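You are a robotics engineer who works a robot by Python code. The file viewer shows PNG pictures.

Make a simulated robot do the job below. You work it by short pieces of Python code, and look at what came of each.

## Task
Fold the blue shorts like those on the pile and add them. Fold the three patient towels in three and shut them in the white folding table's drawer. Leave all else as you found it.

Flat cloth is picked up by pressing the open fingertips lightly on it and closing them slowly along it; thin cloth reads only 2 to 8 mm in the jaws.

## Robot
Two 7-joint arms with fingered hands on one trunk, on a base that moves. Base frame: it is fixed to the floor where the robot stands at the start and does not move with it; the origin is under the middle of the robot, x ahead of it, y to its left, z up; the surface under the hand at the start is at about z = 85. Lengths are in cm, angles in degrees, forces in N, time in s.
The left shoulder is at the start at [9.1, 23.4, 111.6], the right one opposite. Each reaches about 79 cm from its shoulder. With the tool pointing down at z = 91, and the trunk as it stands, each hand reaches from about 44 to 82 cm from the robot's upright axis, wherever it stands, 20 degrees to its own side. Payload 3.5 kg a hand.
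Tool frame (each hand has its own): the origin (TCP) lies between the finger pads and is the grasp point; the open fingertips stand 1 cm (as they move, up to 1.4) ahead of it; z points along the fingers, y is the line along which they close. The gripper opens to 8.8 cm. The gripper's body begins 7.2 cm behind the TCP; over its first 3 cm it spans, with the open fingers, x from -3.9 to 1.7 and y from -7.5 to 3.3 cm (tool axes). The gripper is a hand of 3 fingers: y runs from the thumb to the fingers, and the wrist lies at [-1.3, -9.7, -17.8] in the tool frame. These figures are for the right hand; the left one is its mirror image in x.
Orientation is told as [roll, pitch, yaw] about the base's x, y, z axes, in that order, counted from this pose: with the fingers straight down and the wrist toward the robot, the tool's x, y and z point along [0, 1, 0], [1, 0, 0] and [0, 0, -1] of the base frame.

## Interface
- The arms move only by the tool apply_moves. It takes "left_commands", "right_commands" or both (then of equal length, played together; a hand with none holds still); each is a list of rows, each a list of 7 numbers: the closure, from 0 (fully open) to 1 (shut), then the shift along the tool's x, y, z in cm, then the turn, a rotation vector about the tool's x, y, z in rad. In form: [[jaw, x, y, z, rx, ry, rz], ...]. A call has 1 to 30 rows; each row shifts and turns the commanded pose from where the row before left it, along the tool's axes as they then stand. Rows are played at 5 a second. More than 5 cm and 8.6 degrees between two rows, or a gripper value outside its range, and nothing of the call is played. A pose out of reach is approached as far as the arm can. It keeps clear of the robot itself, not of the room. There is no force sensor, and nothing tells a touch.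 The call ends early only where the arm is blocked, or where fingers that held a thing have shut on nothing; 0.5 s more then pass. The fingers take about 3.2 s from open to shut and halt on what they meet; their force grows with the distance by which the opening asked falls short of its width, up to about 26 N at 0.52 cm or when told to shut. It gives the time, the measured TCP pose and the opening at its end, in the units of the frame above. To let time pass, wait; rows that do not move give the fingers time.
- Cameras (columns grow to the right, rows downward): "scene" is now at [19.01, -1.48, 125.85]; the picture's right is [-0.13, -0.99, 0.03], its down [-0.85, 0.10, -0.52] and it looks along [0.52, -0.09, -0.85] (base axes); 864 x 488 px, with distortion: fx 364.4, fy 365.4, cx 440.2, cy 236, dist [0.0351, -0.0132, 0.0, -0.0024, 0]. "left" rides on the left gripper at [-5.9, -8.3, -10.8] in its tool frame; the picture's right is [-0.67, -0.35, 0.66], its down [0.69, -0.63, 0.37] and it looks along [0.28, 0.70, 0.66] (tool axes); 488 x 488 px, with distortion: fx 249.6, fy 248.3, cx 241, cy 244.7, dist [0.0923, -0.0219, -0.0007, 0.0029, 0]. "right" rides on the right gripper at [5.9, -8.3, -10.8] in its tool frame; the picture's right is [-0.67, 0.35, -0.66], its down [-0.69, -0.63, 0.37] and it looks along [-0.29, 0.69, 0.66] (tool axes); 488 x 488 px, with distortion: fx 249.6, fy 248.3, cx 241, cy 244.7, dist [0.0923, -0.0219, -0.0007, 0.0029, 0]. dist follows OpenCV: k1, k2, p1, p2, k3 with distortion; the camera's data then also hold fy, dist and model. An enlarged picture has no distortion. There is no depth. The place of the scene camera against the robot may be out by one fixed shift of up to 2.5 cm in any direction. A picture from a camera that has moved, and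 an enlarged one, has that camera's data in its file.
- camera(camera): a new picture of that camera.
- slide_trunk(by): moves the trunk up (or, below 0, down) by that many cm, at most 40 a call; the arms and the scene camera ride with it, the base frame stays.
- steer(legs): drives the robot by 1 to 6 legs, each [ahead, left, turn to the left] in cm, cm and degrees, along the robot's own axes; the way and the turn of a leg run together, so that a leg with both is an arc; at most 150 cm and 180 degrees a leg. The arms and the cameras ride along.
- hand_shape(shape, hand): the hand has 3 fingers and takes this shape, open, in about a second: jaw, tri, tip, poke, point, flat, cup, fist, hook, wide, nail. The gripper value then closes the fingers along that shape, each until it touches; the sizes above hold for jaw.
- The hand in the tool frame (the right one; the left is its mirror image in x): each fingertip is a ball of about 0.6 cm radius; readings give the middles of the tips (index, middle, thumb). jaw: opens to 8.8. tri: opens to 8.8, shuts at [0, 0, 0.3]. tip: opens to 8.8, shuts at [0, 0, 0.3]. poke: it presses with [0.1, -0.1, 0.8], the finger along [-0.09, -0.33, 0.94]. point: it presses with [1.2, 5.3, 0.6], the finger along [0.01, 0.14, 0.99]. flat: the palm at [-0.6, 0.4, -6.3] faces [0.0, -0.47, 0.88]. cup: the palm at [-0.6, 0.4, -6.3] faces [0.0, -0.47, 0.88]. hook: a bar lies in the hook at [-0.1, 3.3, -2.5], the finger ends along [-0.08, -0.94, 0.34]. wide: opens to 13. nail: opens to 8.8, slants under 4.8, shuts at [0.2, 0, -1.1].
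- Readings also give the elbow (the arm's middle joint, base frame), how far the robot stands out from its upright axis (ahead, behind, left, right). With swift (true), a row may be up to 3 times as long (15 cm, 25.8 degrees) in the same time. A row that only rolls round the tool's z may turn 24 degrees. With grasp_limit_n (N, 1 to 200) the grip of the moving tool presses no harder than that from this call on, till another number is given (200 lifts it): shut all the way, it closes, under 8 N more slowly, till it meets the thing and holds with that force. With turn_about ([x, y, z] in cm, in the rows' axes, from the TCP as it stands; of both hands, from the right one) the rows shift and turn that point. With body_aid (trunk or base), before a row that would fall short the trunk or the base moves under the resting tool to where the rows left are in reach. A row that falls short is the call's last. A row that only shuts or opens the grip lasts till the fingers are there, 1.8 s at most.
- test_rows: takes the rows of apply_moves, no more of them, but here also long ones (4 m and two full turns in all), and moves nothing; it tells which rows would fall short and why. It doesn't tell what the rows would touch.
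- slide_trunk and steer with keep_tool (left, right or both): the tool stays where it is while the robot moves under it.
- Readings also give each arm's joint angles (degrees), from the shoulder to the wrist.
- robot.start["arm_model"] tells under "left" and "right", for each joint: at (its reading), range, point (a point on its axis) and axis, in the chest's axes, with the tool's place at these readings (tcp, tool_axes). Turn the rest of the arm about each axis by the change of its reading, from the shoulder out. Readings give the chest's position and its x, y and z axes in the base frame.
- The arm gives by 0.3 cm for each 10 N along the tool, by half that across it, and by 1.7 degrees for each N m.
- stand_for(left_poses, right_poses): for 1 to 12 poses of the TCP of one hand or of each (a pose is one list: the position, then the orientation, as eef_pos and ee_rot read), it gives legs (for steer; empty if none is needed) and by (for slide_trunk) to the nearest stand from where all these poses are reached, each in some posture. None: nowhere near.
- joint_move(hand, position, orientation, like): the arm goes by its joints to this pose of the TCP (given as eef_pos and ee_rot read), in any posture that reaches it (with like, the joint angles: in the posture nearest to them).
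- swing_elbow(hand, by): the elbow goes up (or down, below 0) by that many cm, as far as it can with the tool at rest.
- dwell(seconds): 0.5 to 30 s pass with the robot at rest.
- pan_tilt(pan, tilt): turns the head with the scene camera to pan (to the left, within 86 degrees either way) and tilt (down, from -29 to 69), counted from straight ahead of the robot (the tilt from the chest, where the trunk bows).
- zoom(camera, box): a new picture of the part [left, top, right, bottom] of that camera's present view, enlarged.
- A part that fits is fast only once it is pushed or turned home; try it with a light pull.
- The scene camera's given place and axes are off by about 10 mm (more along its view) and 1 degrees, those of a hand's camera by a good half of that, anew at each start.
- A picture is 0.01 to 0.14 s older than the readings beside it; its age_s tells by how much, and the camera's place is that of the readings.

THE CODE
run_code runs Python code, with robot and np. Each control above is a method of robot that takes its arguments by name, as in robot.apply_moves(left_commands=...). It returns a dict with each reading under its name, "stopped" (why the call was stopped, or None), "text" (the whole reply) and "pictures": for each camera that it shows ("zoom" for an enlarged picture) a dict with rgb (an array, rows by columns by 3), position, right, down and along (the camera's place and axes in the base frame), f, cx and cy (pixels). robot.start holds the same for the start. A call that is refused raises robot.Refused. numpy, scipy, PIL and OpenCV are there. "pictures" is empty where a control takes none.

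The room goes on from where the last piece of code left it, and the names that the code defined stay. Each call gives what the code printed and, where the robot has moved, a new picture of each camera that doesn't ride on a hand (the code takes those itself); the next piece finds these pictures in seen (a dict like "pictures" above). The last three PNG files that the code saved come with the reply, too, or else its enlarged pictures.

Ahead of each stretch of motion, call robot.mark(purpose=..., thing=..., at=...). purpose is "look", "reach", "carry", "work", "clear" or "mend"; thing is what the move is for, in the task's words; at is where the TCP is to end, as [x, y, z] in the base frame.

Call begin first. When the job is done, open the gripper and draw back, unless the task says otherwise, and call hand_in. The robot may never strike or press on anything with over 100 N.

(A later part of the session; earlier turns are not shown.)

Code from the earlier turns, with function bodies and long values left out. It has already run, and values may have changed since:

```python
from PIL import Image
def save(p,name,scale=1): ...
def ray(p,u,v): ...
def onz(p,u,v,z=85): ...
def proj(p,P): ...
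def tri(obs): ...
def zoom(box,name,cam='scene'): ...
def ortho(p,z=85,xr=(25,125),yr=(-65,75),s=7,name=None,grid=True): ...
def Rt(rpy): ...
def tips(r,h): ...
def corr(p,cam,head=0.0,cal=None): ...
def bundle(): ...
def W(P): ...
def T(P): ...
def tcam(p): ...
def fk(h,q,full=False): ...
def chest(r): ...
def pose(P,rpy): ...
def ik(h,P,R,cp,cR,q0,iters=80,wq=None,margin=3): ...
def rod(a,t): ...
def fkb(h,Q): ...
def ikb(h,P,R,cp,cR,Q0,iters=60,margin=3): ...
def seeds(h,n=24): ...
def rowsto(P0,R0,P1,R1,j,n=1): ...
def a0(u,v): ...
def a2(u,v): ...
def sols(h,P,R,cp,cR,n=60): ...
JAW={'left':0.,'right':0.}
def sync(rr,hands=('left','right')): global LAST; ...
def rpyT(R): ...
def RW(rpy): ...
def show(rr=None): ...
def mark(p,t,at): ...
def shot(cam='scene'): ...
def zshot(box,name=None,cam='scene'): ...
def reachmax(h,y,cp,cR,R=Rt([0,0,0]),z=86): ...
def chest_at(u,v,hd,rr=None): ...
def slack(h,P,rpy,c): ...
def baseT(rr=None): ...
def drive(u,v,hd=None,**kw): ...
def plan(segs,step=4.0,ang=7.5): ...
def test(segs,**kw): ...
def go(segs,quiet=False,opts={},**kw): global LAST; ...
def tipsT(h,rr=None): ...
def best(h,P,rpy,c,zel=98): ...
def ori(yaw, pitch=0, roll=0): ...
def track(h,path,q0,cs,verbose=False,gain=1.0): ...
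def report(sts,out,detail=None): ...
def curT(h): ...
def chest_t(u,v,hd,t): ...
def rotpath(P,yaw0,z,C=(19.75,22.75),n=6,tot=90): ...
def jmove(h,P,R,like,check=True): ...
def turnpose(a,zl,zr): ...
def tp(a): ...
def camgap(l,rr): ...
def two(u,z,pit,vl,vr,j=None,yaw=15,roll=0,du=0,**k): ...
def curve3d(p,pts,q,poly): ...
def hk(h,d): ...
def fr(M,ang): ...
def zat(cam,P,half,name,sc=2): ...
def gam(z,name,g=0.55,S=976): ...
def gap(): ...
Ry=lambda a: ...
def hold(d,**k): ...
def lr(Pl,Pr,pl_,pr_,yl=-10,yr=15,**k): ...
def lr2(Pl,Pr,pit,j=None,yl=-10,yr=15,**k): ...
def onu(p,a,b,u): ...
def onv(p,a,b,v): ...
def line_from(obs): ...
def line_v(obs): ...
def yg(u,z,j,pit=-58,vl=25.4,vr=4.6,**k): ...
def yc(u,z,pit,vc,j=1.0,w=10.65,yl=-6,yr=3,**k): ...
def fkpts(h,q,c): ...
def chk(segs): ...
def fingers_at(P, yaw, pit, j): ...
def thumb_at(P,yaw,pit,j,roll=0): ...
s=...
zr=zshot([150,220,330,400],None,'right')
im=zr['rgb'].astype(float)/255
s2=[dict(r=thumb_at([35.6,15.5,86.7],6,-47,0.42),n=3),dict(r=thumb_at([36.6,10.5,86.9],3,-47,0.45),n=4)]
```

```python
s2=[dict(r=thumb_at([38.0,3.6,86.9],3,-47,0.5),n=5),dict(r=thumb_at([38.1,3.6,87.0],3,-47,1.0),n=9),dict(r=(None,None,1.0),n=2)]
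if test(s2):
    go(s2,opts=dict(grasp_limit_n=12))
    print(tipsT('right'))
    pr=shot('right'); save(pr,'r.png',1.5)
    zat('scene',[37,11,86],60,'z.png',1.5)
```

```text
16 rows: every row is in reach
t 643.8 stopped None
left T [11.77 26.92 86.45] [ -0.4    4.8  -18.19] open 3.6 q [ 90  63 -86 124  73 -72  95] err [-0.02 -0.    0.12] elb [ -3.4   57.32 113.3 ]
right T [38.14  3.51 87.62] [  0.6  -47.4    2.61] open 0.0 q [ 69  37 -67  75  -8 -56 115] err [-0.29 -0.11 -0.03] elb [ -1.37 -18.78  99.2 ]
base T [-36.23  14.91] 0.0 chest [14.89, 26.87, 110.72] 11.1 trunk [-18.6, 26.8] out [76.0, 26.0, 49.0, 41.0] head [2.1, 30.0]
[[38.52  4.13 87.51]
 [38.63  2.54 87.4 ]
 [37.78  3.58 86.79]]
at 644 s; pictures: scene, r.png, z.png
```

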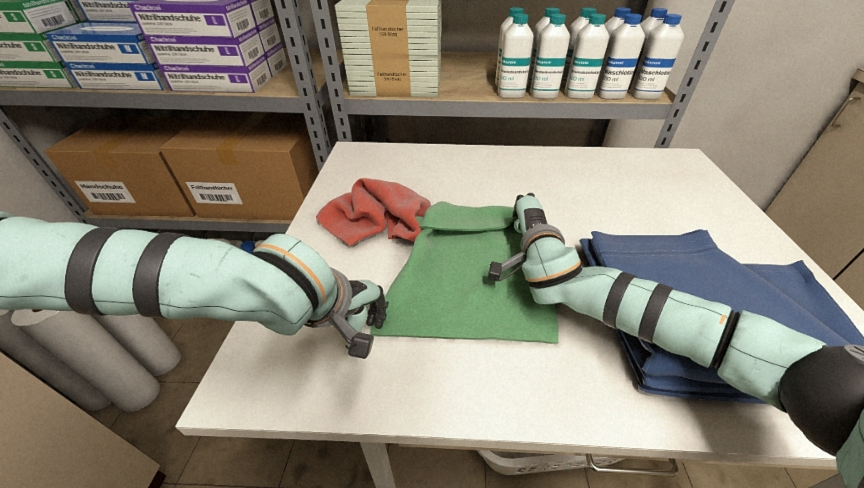

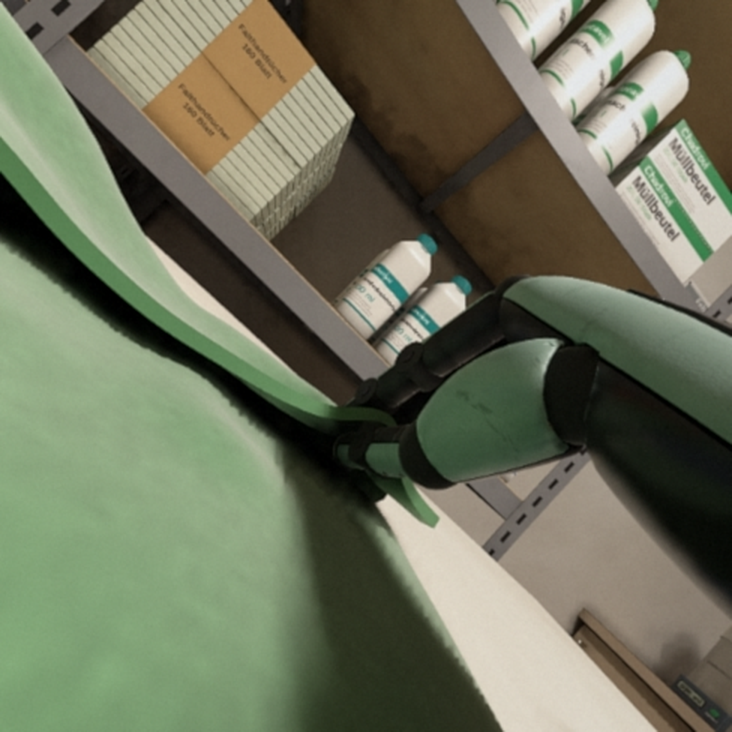

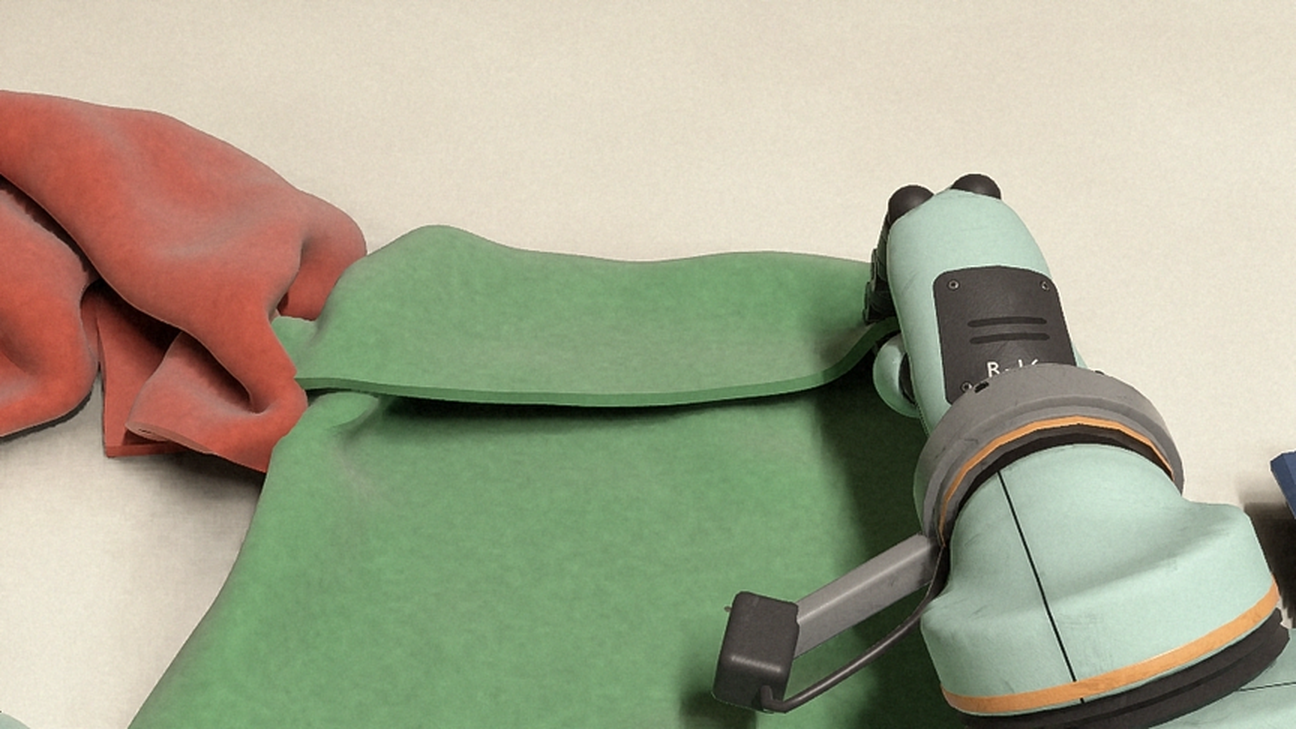

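```python
mark('work','green patient towel',[29.7,5.8,87.8])
s=[dict(r=([36.3,3.9,90.3],ori(-2,-42),1.0),n=3),dict(r=([32.7,4.8,90.8],ori(-10,-42),1.0),n=3),dict(r=([29.7,5.8,88.3],ori(-17,-45),1.0),n=3)]
chk(s)
if test(s):
    go(s)
    pr=shot('right'); save(pr,'r.png',1.5)
    zg=zat('scene',[30,13,86],85,'z.png',1.5)
    ortho(zg,85.8,(8,56),(-8,46),18,'o.png')
```

```text
r [38.4  3.6 87.6] e0.0 m57 elb [ -1. -18.  99.] wr [19.  1. 93.]
r [36.3  3.9 90.3] e0.0 m60 elb [ -1. -19. 100.] wr [17.  3. 97.]
r [32.7  4.8 90.8] e0.0 m54 elb [ -2. -18.  98.] wr [14.  7. 98.]
r [29.7  5.8 88.3] e0.0 m50 elb [ -3. -15.  94.] wr [11. 10. 94.]
9 rows: every row is in reach
t 646.6 stopped None
left T [11.76 26.91 86.45] [ -0.4    4.8  -18.29] open 3.63 q [ 90  63 -86 124  73 -72  95] err [-0.03 -0.    0.12] elb [ -3.4   57.32 113.3 ]
right T [29.36  5.68 88.2 ] [  0.6  -45.4  -17.39] open 0.0 q [  61   28  -58   92    6 -102  118] err [-0.34 -0.12 -0.1 ] elb [ -3.12 -15.45  94.1 ]
base T [-36.23  14.9 ] 0.0 chest [14.88, 26.9, 110.71] 11.1 trunk [-18.6, 26.8] out [67.0, 26.0, 49.0, 37.0] head [2.1, 30.0]
at 647 s; pictures: scene, r.png, z.png, o.png
```

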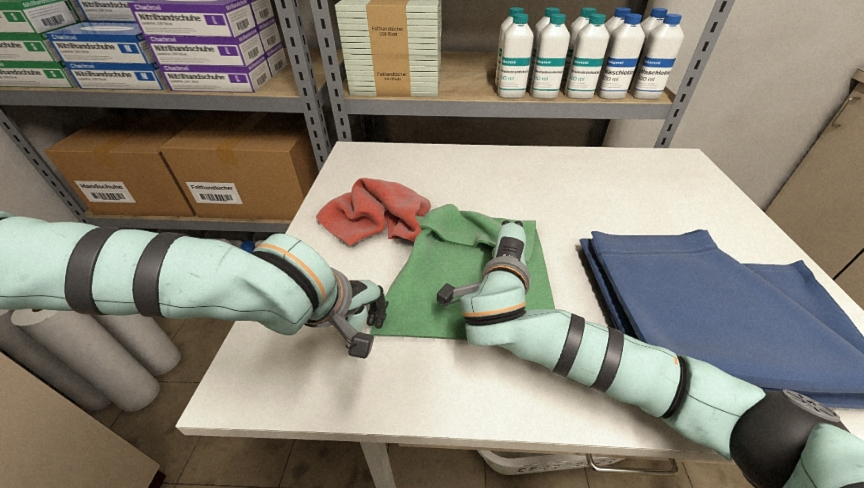

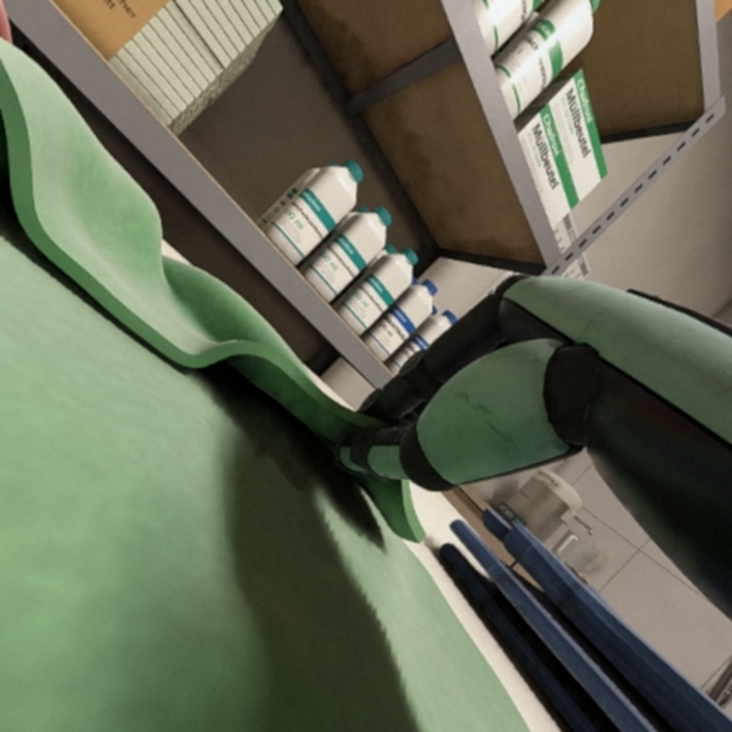

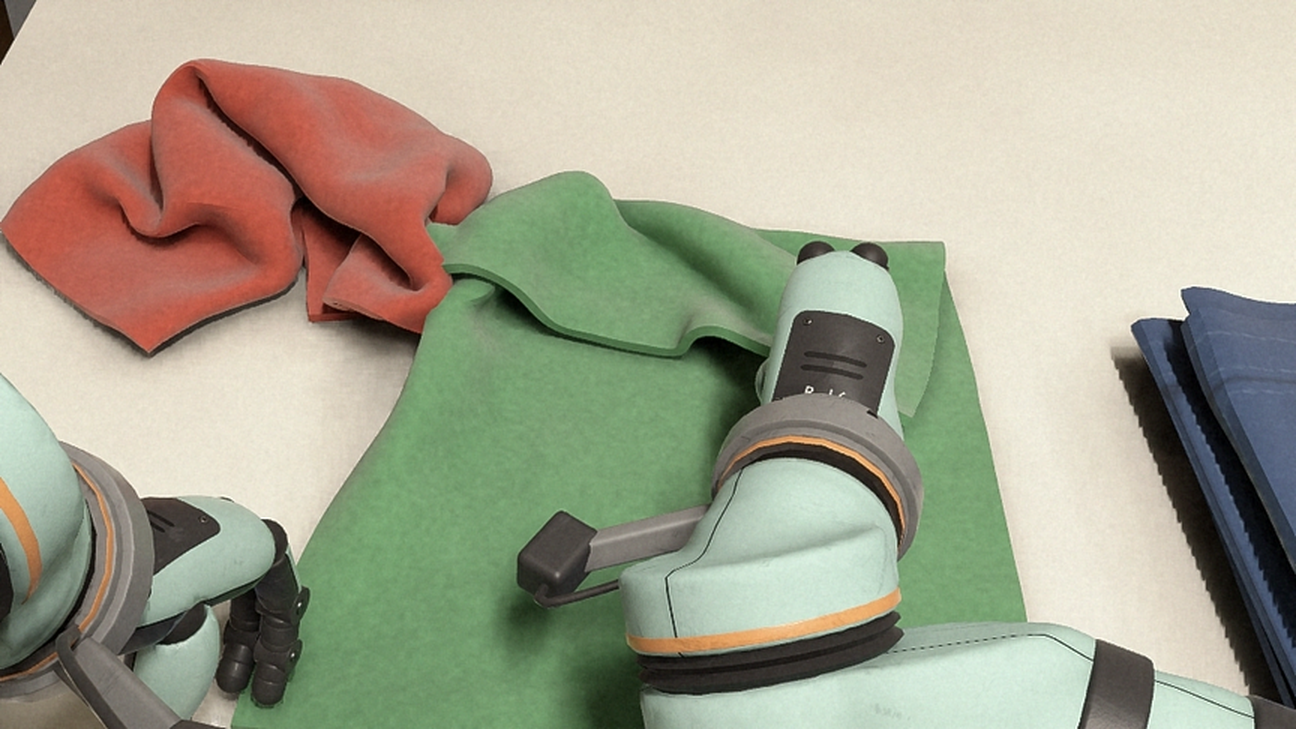

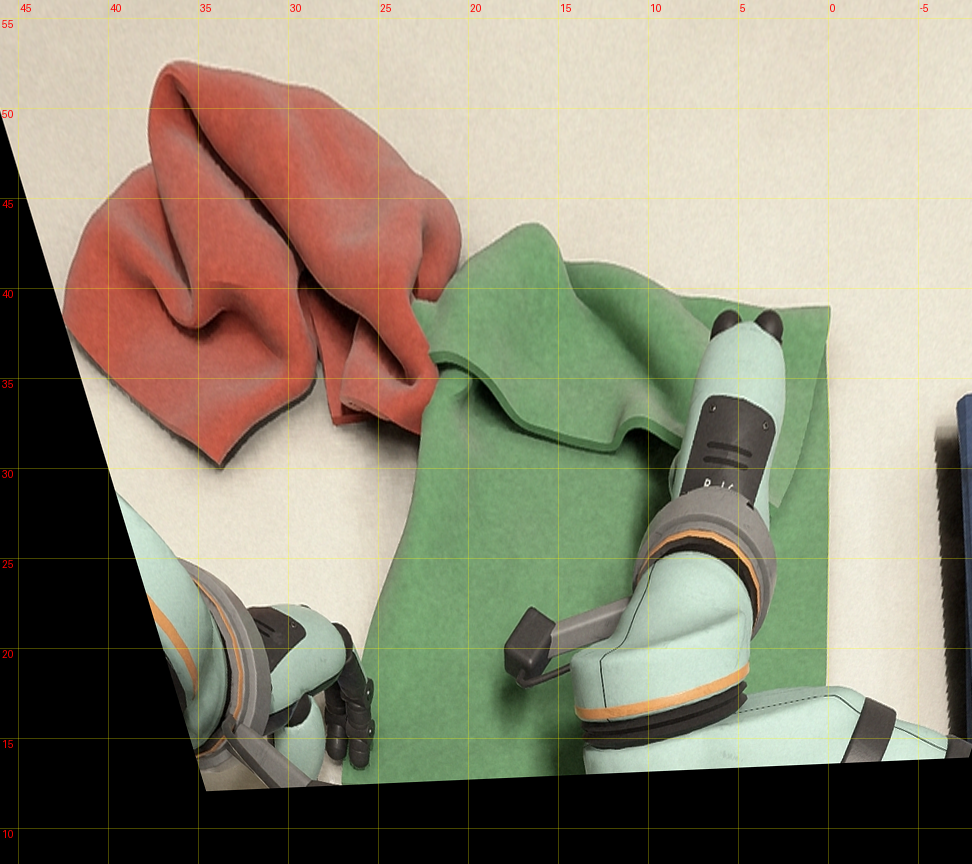

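```python
s=[dict(r=([29.6,3.7,87.9],ori(-14,-42),1.0),n=3)]
go(s,quiet=True)
zg=zat('scene',[30,13,86],85,'z0.png',1.5)
mark('clear','green patient towel',[22,4,92])
s=[dict(r=thumb_at([28.8,3.8,86.6],-13,-42,0.6),n=6),dict(r=thumb_at([24.3,4.6,86.7],-8,-38,0.6),n=4),dict(r=([21,3,93],ori(8,-15),0.55),n=4)]
if test(s):
    go(s)
    pr=shot('right'); save(pr,'r.png',1.5)
    zg=zat('scene',[28,13,86],100,'z.png',1.5)
    ortho(zg,85.8,(8,56),(-8,46),18,'o.png')
```

```text
14 rows: every row is in reach
t 650.9 stopped None
left T [11.78 26.92 86.45] [ -0.4    4.8  -18.19] open 3.53 q [ 90  63 -86 124  73 -72  95] err [-0.01  0.    0.12] elb [ -3.4   57.32 113.2 ]
right T [20.63  2.85 92.76] [  0.4  -15.8    7.91] open 3.81 q [ 64  53 -48 119  57 -93  92] err [-0.37 -0.15 -0.24] elb [ -4.61 -26.35 101.9 ]
base T [-36.23  14.91] 0.0 chest [14.87, 26.86, 110.65] 11.1 trunk [-18.6, 26.8] out [61.0, 26.0, 49.0, 49.0] head [2.1, 30.0]
at 651 s; pictures: scene, r.png, z.png, o.png
```

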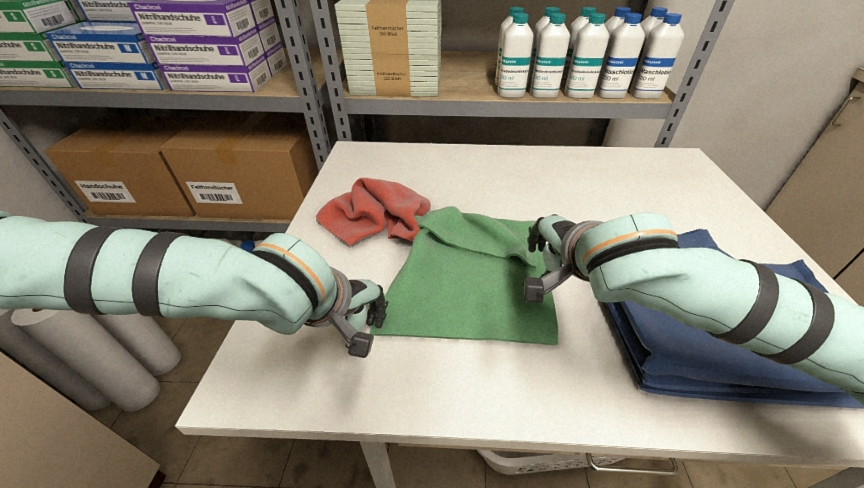

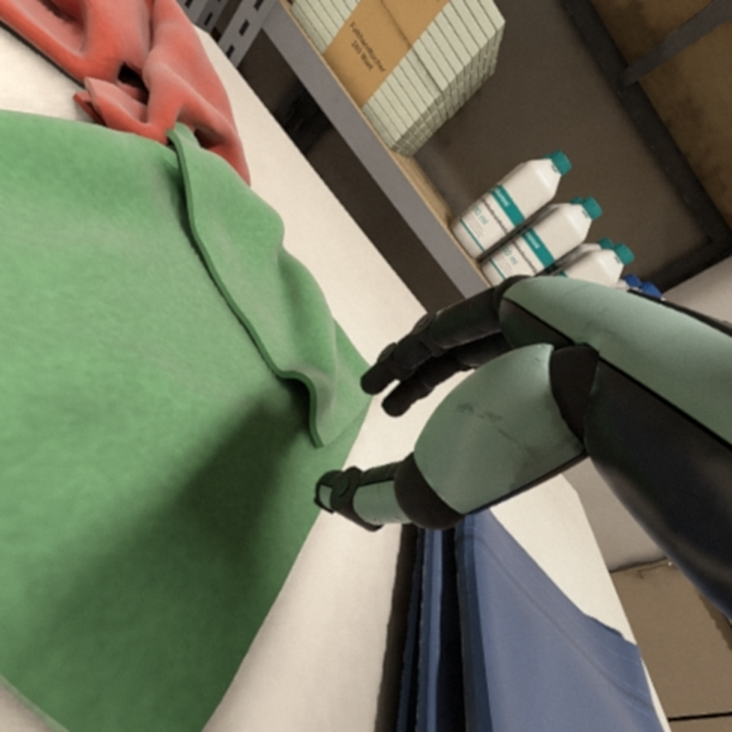

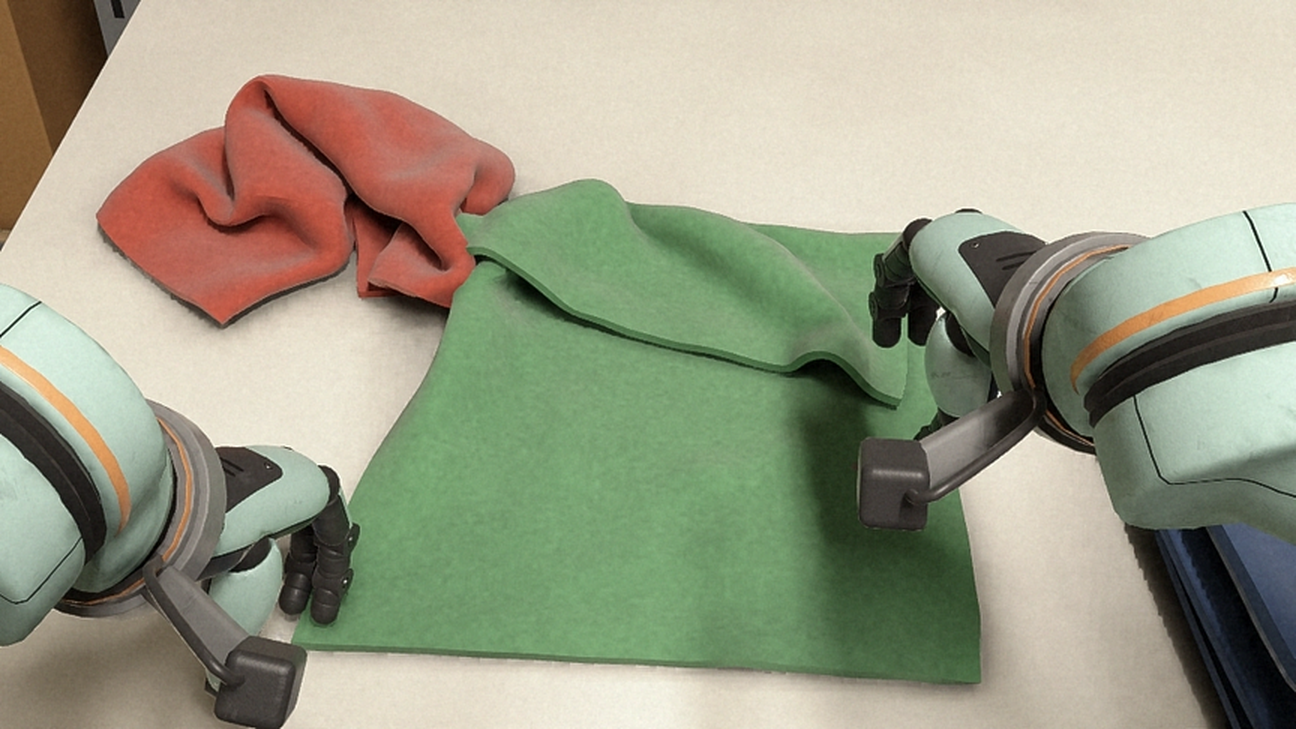

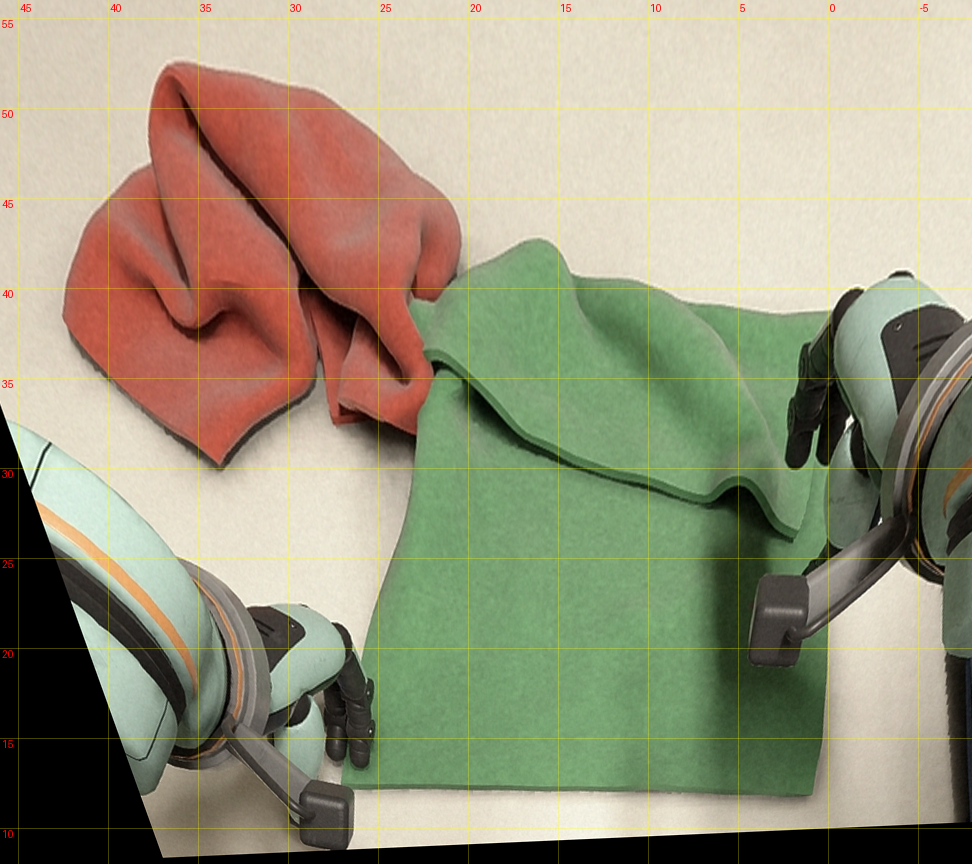

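```python
mark('reach','green patient towel',[13.4,3.4,86])
s=[dict(l=([12.3,26,88.6],ori(-14,0),0.5),r=([15,3.4,90],ori(10,-7),0.5),n=4),
   dict(l=([13.8,24.3,87.6],ori(-10,-4),0.48),r=([13.4,3.5,87.6],ori(10,-4),0.48),n=3),
   dict(l=([13.85,24.3,85.95],ori(-10,-4),0.48),r=([13.5,3.5,85.95],ori(10,-4),0.48),n=3)]
if test(s):
    go(s)
    print(tipsT('left'),tipsT('right'))
    pr=shot('right'); save(pr,'r.png',1.5)
    pl=shot('left'); save(pl,'l.png',1.5)
```

```text
10 rows: every row is in reach
t 653.4 stopped None
left T [13.81 24.3  86.16] [ -0.1   -3.8  -10.39] open 4.5 q [ 89  56 -86 123  62 -82 113] err [-0.04 -0.    0.21] elb [ -1.47  54.77 111.3 ]
right T [13.15  3.38 86.22] [ 0.4  -4.4   9.81] open 4.46 q [  59   53  -52  126   63 -100   98] err [-0.35 -0.12  0.27] elb [ -6.28 -27.07  99.6 ]
base T [-36.24  14.9 ] 0.0 chest [14.67, 26.93, 110.69] 11.0 trunk [-18.6, 26.8] out [56.0, 26.0, 46.0, 49.0] head [2.1, 30.0]
[[16.56 23.29 86.07]
 [16.84 24.66 86.13]
 [10.97 24.84 85.82]] [[15.82  4.34 86.16]
 [16.15  2.91 86.12]
 [10.33  2.88 85.81]]
at 653 s; pictures: scene, r.png, l.png
```

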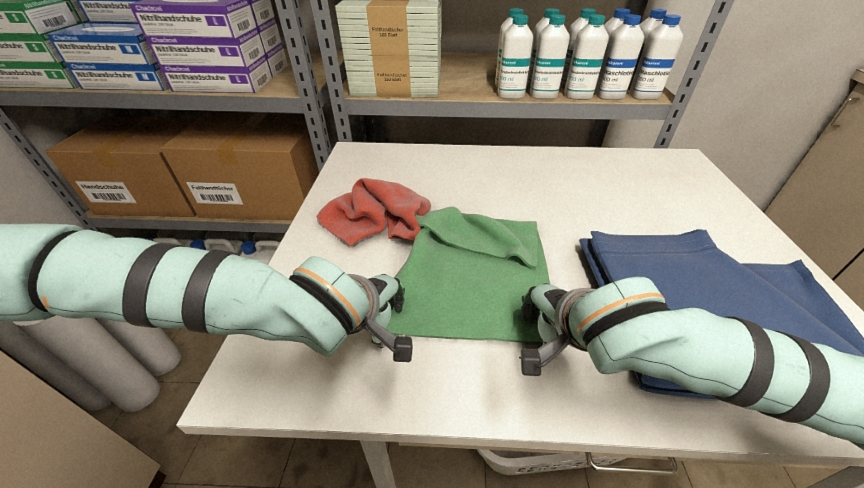

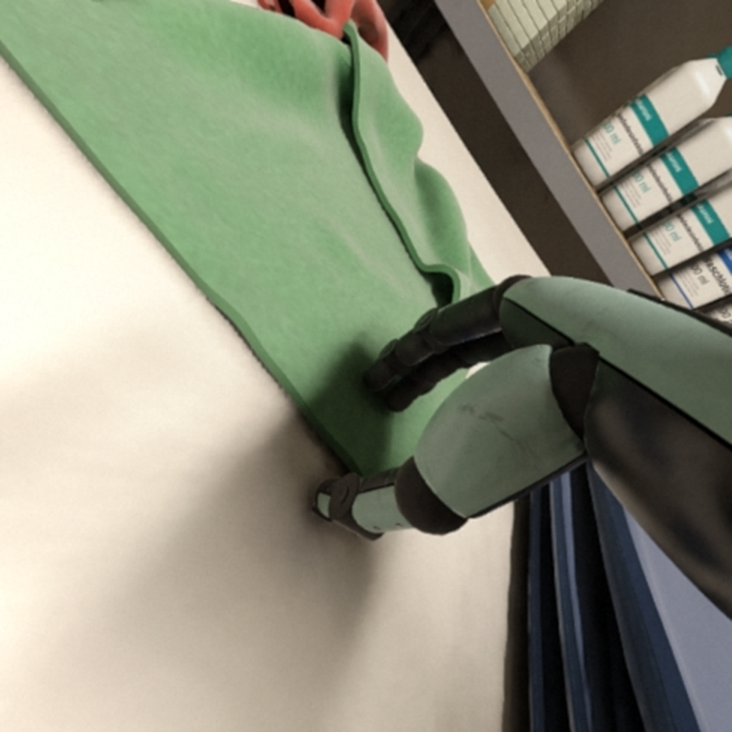

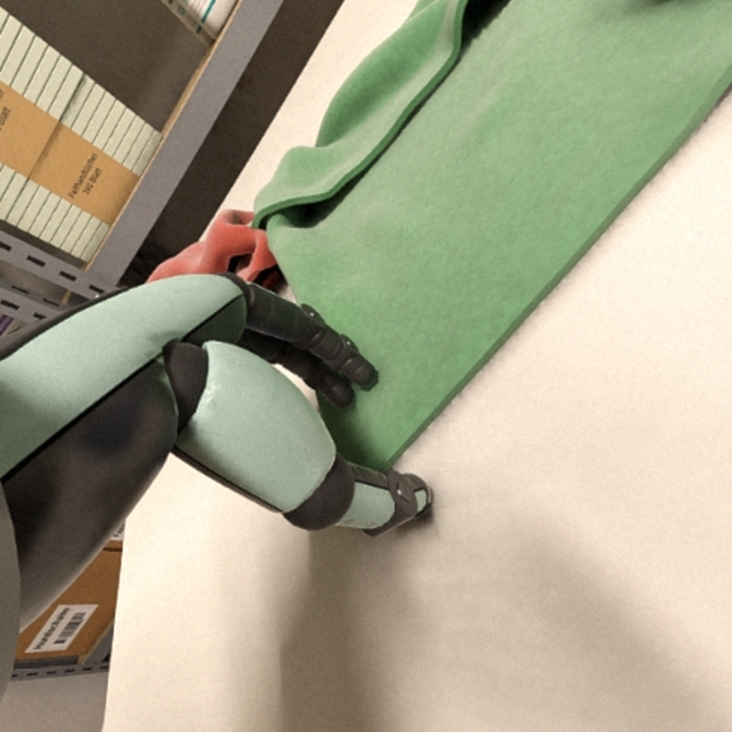

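```python
s=[dict(l=([13.95,24.3,85.85],ori(-10,-8),0.52),r=([13.6,3.5,85.8],ori(10,-8),0.52),n=2),
   dict(l=([14.5,24.2,85.85],ori(-10,-8),1.0),r=([14.2,3.6,85.8],ori(10,-8),1.0),n=11),dict(l=(None,None,1.0),r=(None,None,1.0),n=2)]
go(s,opts=dict(grasp_limit_n=14))
print(tipsT('left'),tipsT('right'))
pr=shot('right'); save(pr,'r.png',1.5)
pl=shot('left'); save(pl,'l.png',1.5)
zg=zat('scene',[24,13,86],100,'z.png',1.5)
```

```text
t 658.8 stopped None
left T [14.45 24.19 85.97] [ -0.2   -8.1  -10.39] open 1.08 q [ 87  56 -86 123  56 -83 116] err [-0.05 -0.01  0.12] elb [ -1.63  54.93 110.3 ]
right T [13.8   3.56 85.98] [ 0.5  -9.1   9.91] open 0.9 q [ 56  52 -52 126  55 -97  98] err [-0.4  -0.04  0.18] elb [ -6.88 -27.15  98.6 ]
base T [-36.23  14.91] 0.0 chest [14.72, 26.91, 110.66] 11.0 trunk [-18.6, 26.8] out [55.0, 26.0, 47.0, 49.0] head [2.1, 30.0]
[[15.35 23.46 85.9 ]
 [15.55 25.   85.84]
 [14.14 24.13 85.97]] [[14.52  4.16 85.89]
 [14.86  2.81 85.98]
 [13.24  3.59 85.76]]
at 659 s; pictures: scene, r.png, l.png, z.png
```

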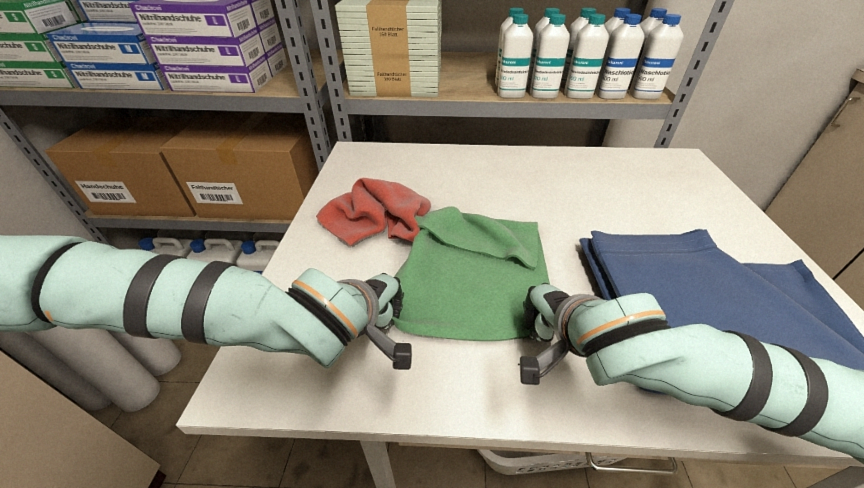

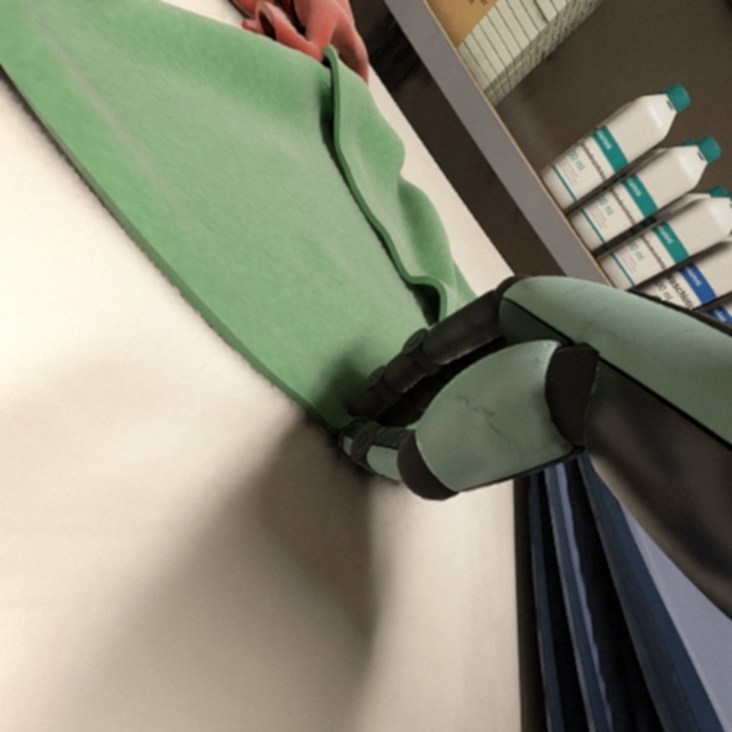

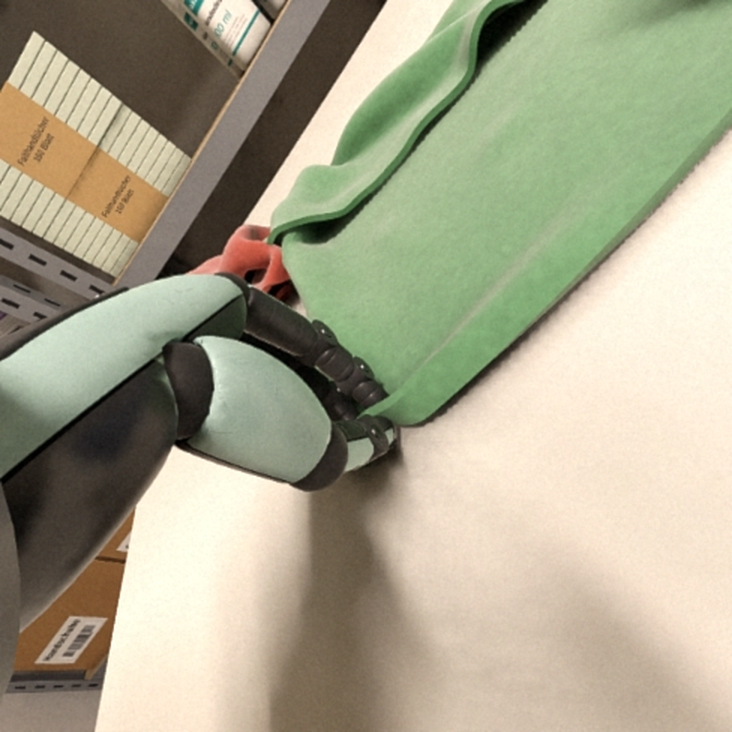

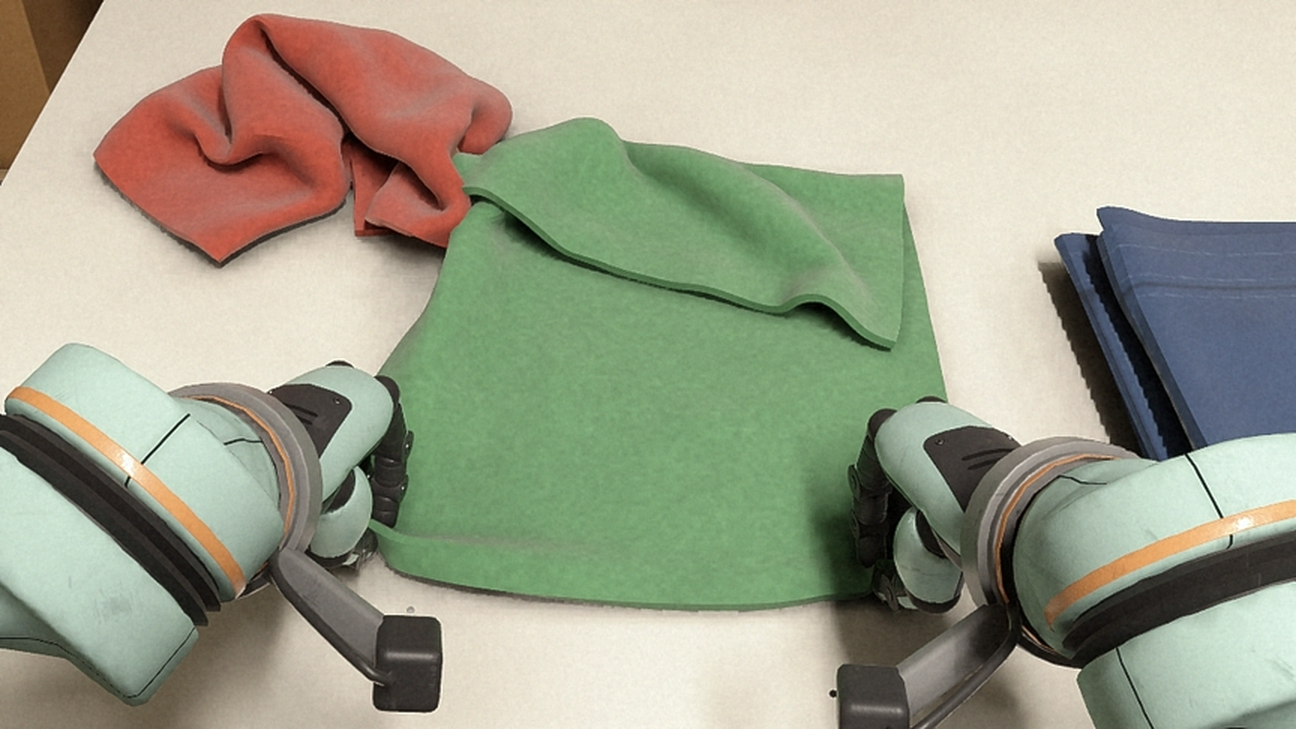

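```python
mark('work','green patient towel',[36,3.4,88.5])
def gf(u,z,pit,j=1.0,dl=0.4,zl=0,vl=24.2,vr=3.5,yaw=10,roll=0,**k): return dict(l=([u+dl,vl,z+zl],ori(-yaw,pit,-roll),j),r=([u,vr,z],ori(yaw,pit,roll),j),**k)
s=[gf(14.8,88,-6,n=3),gf(17.5,91.8,0,n=3),gf(21,93.8,6,n=3)]
if test(s):
    go(s)
pr=shot('right'); save(pr,'r.png',1.5)
pl=shot('left'); save(pl,'l.png',1.5)
zg=zat('scene',[24,13,86],100,'z.png',1.5)
```

```text
9 rows: every row is in reach
t 661.1 stopped None
left T [21.43 24.1  93.75] [-0.1   6.2  -9.99] open 0.71 q [101  53 -82 100  92 -79  87] err [ 0.03 -0.1  -0.05] elb [ -0.23  51.7  116.4 ]
right T [20.57  3.31 93.6 ] [ 0.2   5.5  10.01] open 0.53 q [  76   50  -50  104   88 -103   86] err [-0.43 -0.19 -0.2 ] elb [ -1.47 -23.62 106.  ]
base T [-36.23  14.91] 0.0 chest [15.01, 26.8, 110.62] 11.2 trunk [-18.6, 26.8] out [62.0, 26.0, 43.0, 46.0] head [2.1, 30.0]
at 661 s; pictures: scene, r.png, l.png, z.png
```

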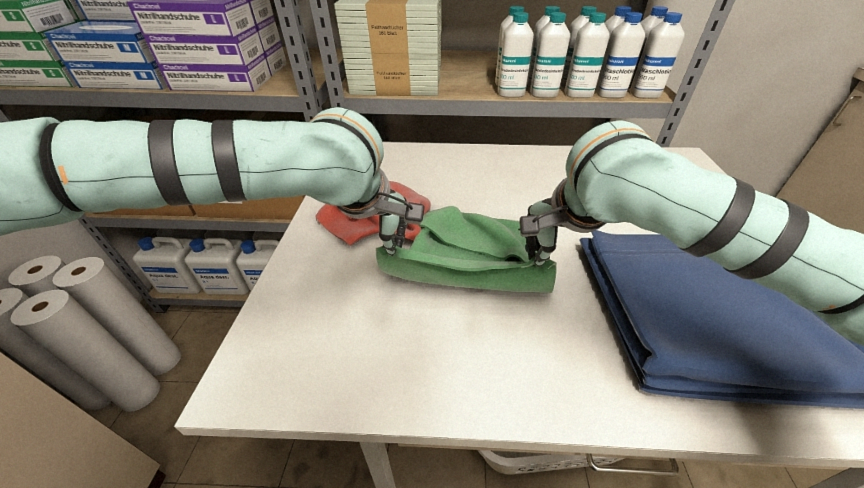

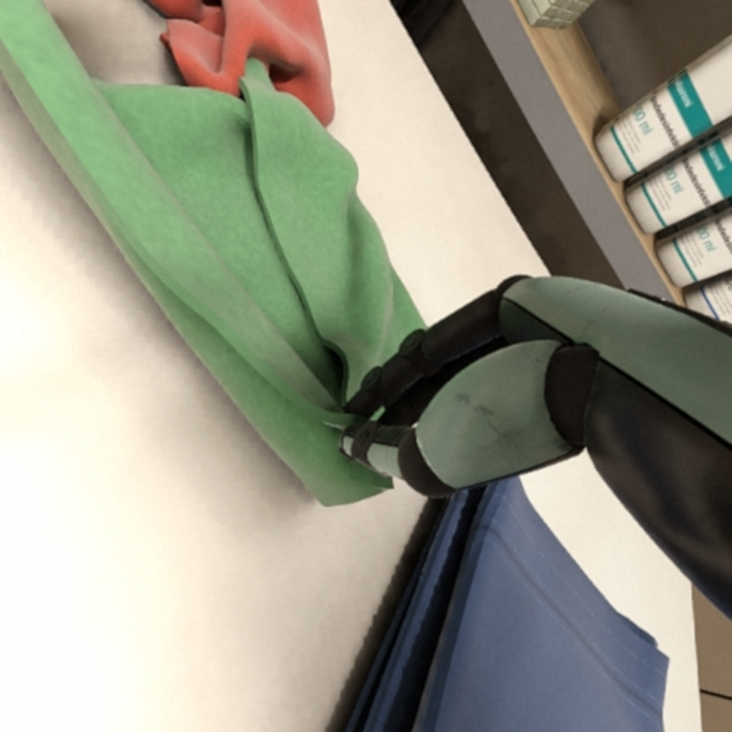

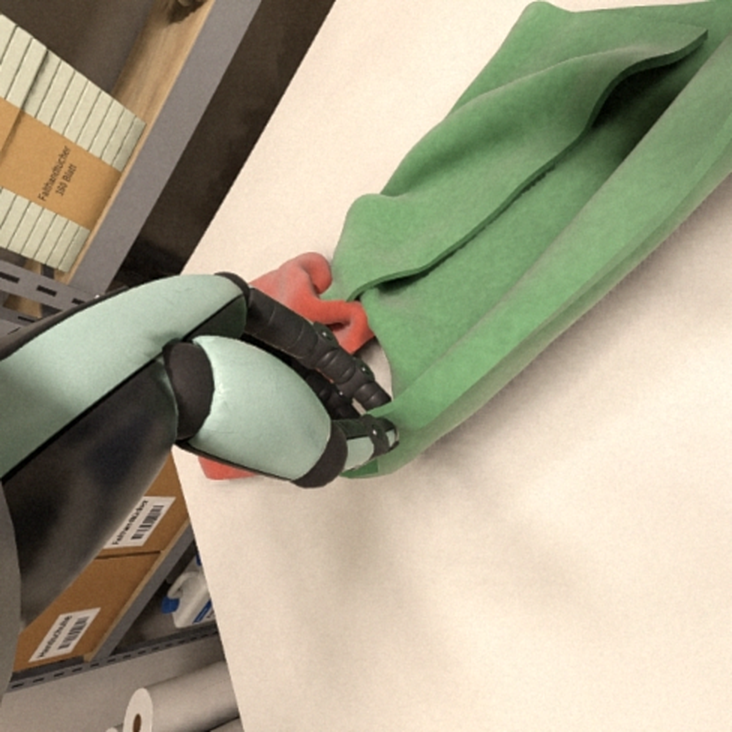

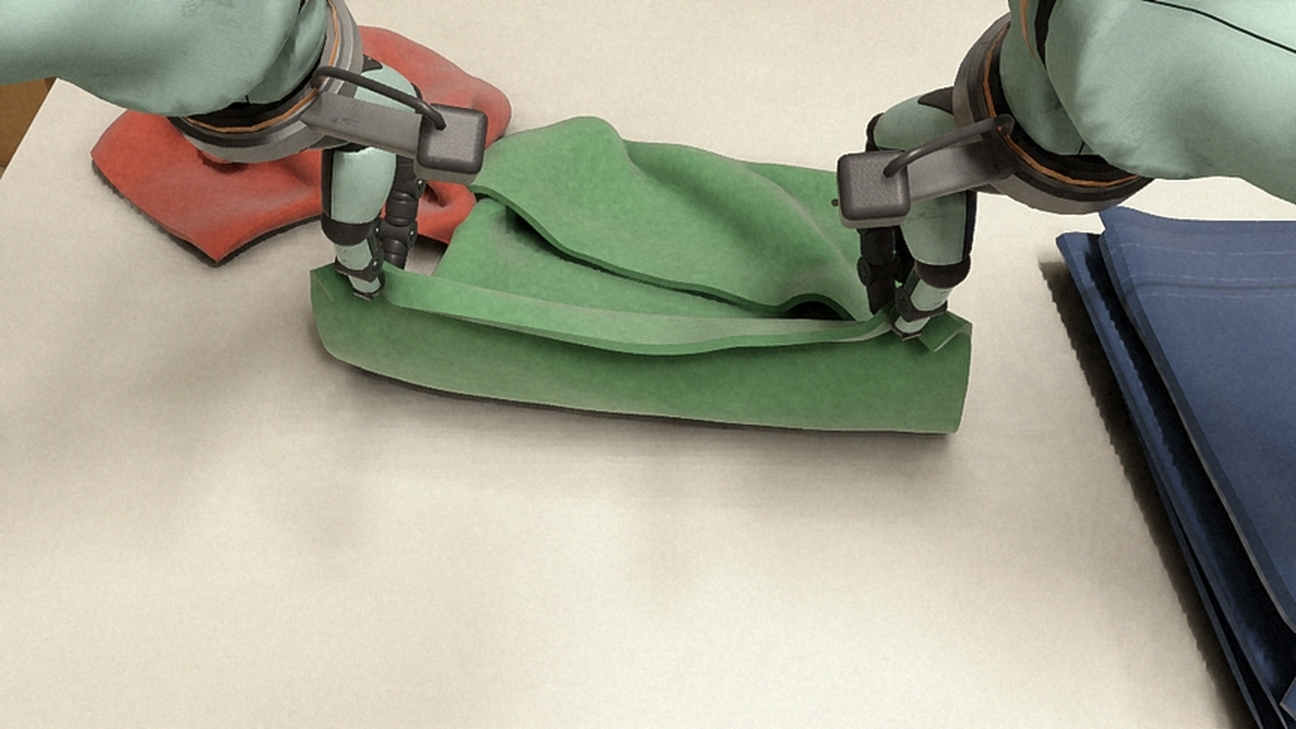

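```python
for pf in (15,22,30):
    s=[gf(27,93.8,pf*0.6,n=3),gf(31.5,91.8,pf*0.9,zl=1,n=3),gf(33.6,88.8,pf,zl=2.6,dl=-0.3,n=3),gf(39,88.3,pf*0.5,zl=2.6,n=3)]
    test(s)
```

```text
12 rows: left hand would fall short: row 11, 12 (row 11: the arm is stretched; short by 0.9 cm and 1.0 degrees; the last pose is in reach with the trunk moved by -5.0 cm; with body_aid the robot looks for a place from which the rows are in reach) | right hand would fall short: row 12 (row 12: the arm is stretched; short by 0.4 cm and 0.0 degrees; the last pose is in reach with the trunk moved by -10.0 cm; with body_aid the robot looks for a place from which the rows are in reach)
12 rows: left hand would fall short: row 9, 10, 11, 12 (row 9: the arm is stretched; short by 0.6 cm and 1.0 degrees; the last pose is in reach with the trunk moved by -10.0 cm; with body_aid the robot looks for a place from which the rows are in reach) | right hand would fall short: row 10, 11, 12 (row 10: the arm is stretched; short by 0.8 cm and 1.0 degrees; the last pose is in reach with the trunk moved by -15.0 cm; with body_aid the robot looks for a place from which the rows are in reach)
12 rows: left hand would fall short: row 6, 7, 8, 9, 10, 11 (row 6: the arm is stretched; short by 0.7 cm and 1.0 degrees; the last pose is in reach with the trunk moved by -15.0 cm; with body_aid the robot looks for a place from which the rows are in reach) | right hand would fall short: row 7, 8, 9 (row 7: the arm is stretched; short by 0.5 cm and 0.0 degrees; the last pose is in reach with the trunk moved by -10.0 cm; with body_aid the robot looks for a place from which the rows are in reach)
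at 661 s; pictures: scene
```

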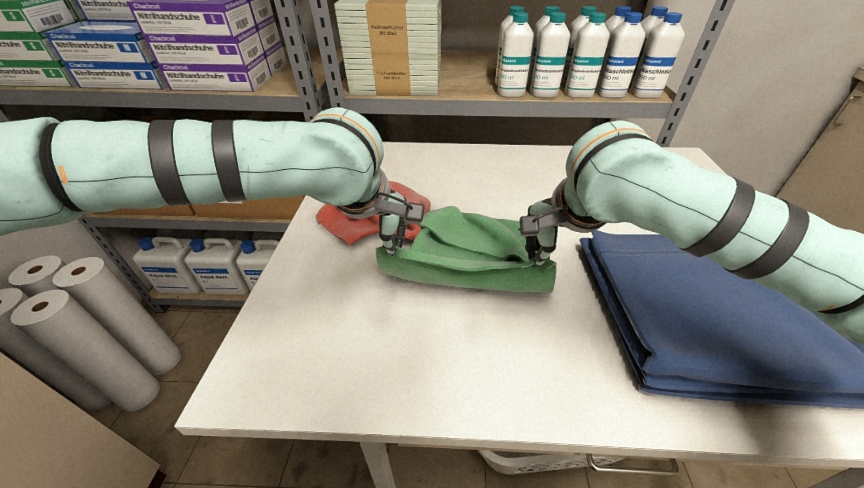

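```python
rr=robot.steer(legs=[[7.5,0.,0.]]);sync(rr);JAW['left']=JAW['right']=1.0;show(rr)
s=[gf(31.3,92,20,zl=1,dl=0.1,n=3),gf(33.4,89.2,28,zl=2.6,dl=-0.4,n=3)]
if test(s+[gf(39,88.3,15,zl=2.6,n=3)]):
    go(s)
pr=shot('right'); save(pr,'r.png',1.5)
pl=shot('left'); save(pl,'l.png',1.5)
zg=zat('scene',[30,13,86],100,'z.png',1.5)
print([np.round(onz(zg,a/1.5,b/1.5,85.5),1) for a,b in [(400,500),(900,500)]])
```

```text
t 665.5 stopped None
left T [28.95 24.17 93.72] [-0.1   6.1  -9.89] open 0.68 q [101  53 -82 100  92 -79  87] err [0. 0. 0.] elb [  7.27  51.78 116.3 ]
right T [28.08  3.29 93.53] [ 0.2   5.4  10.01] open 0.4 q [  76   50  -50  104   88 -103   86] err [0. 0. 0.] elb [  5.96 -23.66 105.9 ]
base T [-28.69  14.82] -0.1 chest [22.16, 24.63, 110.62] 11.2 trunk [-18.6, 26.9] out [62.0, 26.0, 43.0, 46.0] head [2.1, 30.0]
9 rows: every row is in reach
t 667.2 stopped None
left T [32.96 24.17 91.83] [ -0.2   27.8  -10.09] open 0.65 q [101  36 -82  61 121 -93  64] err [-0.04 -0.03  0.03] elb [ 10.16  43.67 114.1 ]
right T [33.39  3.55 89.25] [ 0.   27.9  10.11] open 0.37 q [  85   33  -53   61  104 -110   66] err [-0.01  0.05  0.05] elb [  9.62 -14.39 106.7 ]
base T [-28.7   14.81] -0.1 chest [22.16, 24.63, 110.62] 11.2 trunk [-18.6, 26.9] out [69.0, 26.0, 36.0, 37.0] head [2.1, 30.0]
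[array([22.9, 23. , 85.5]), array([23.8,  3. , 85.5])]
at 667 s; pictures: scene, r.png, l.png, z.png
```

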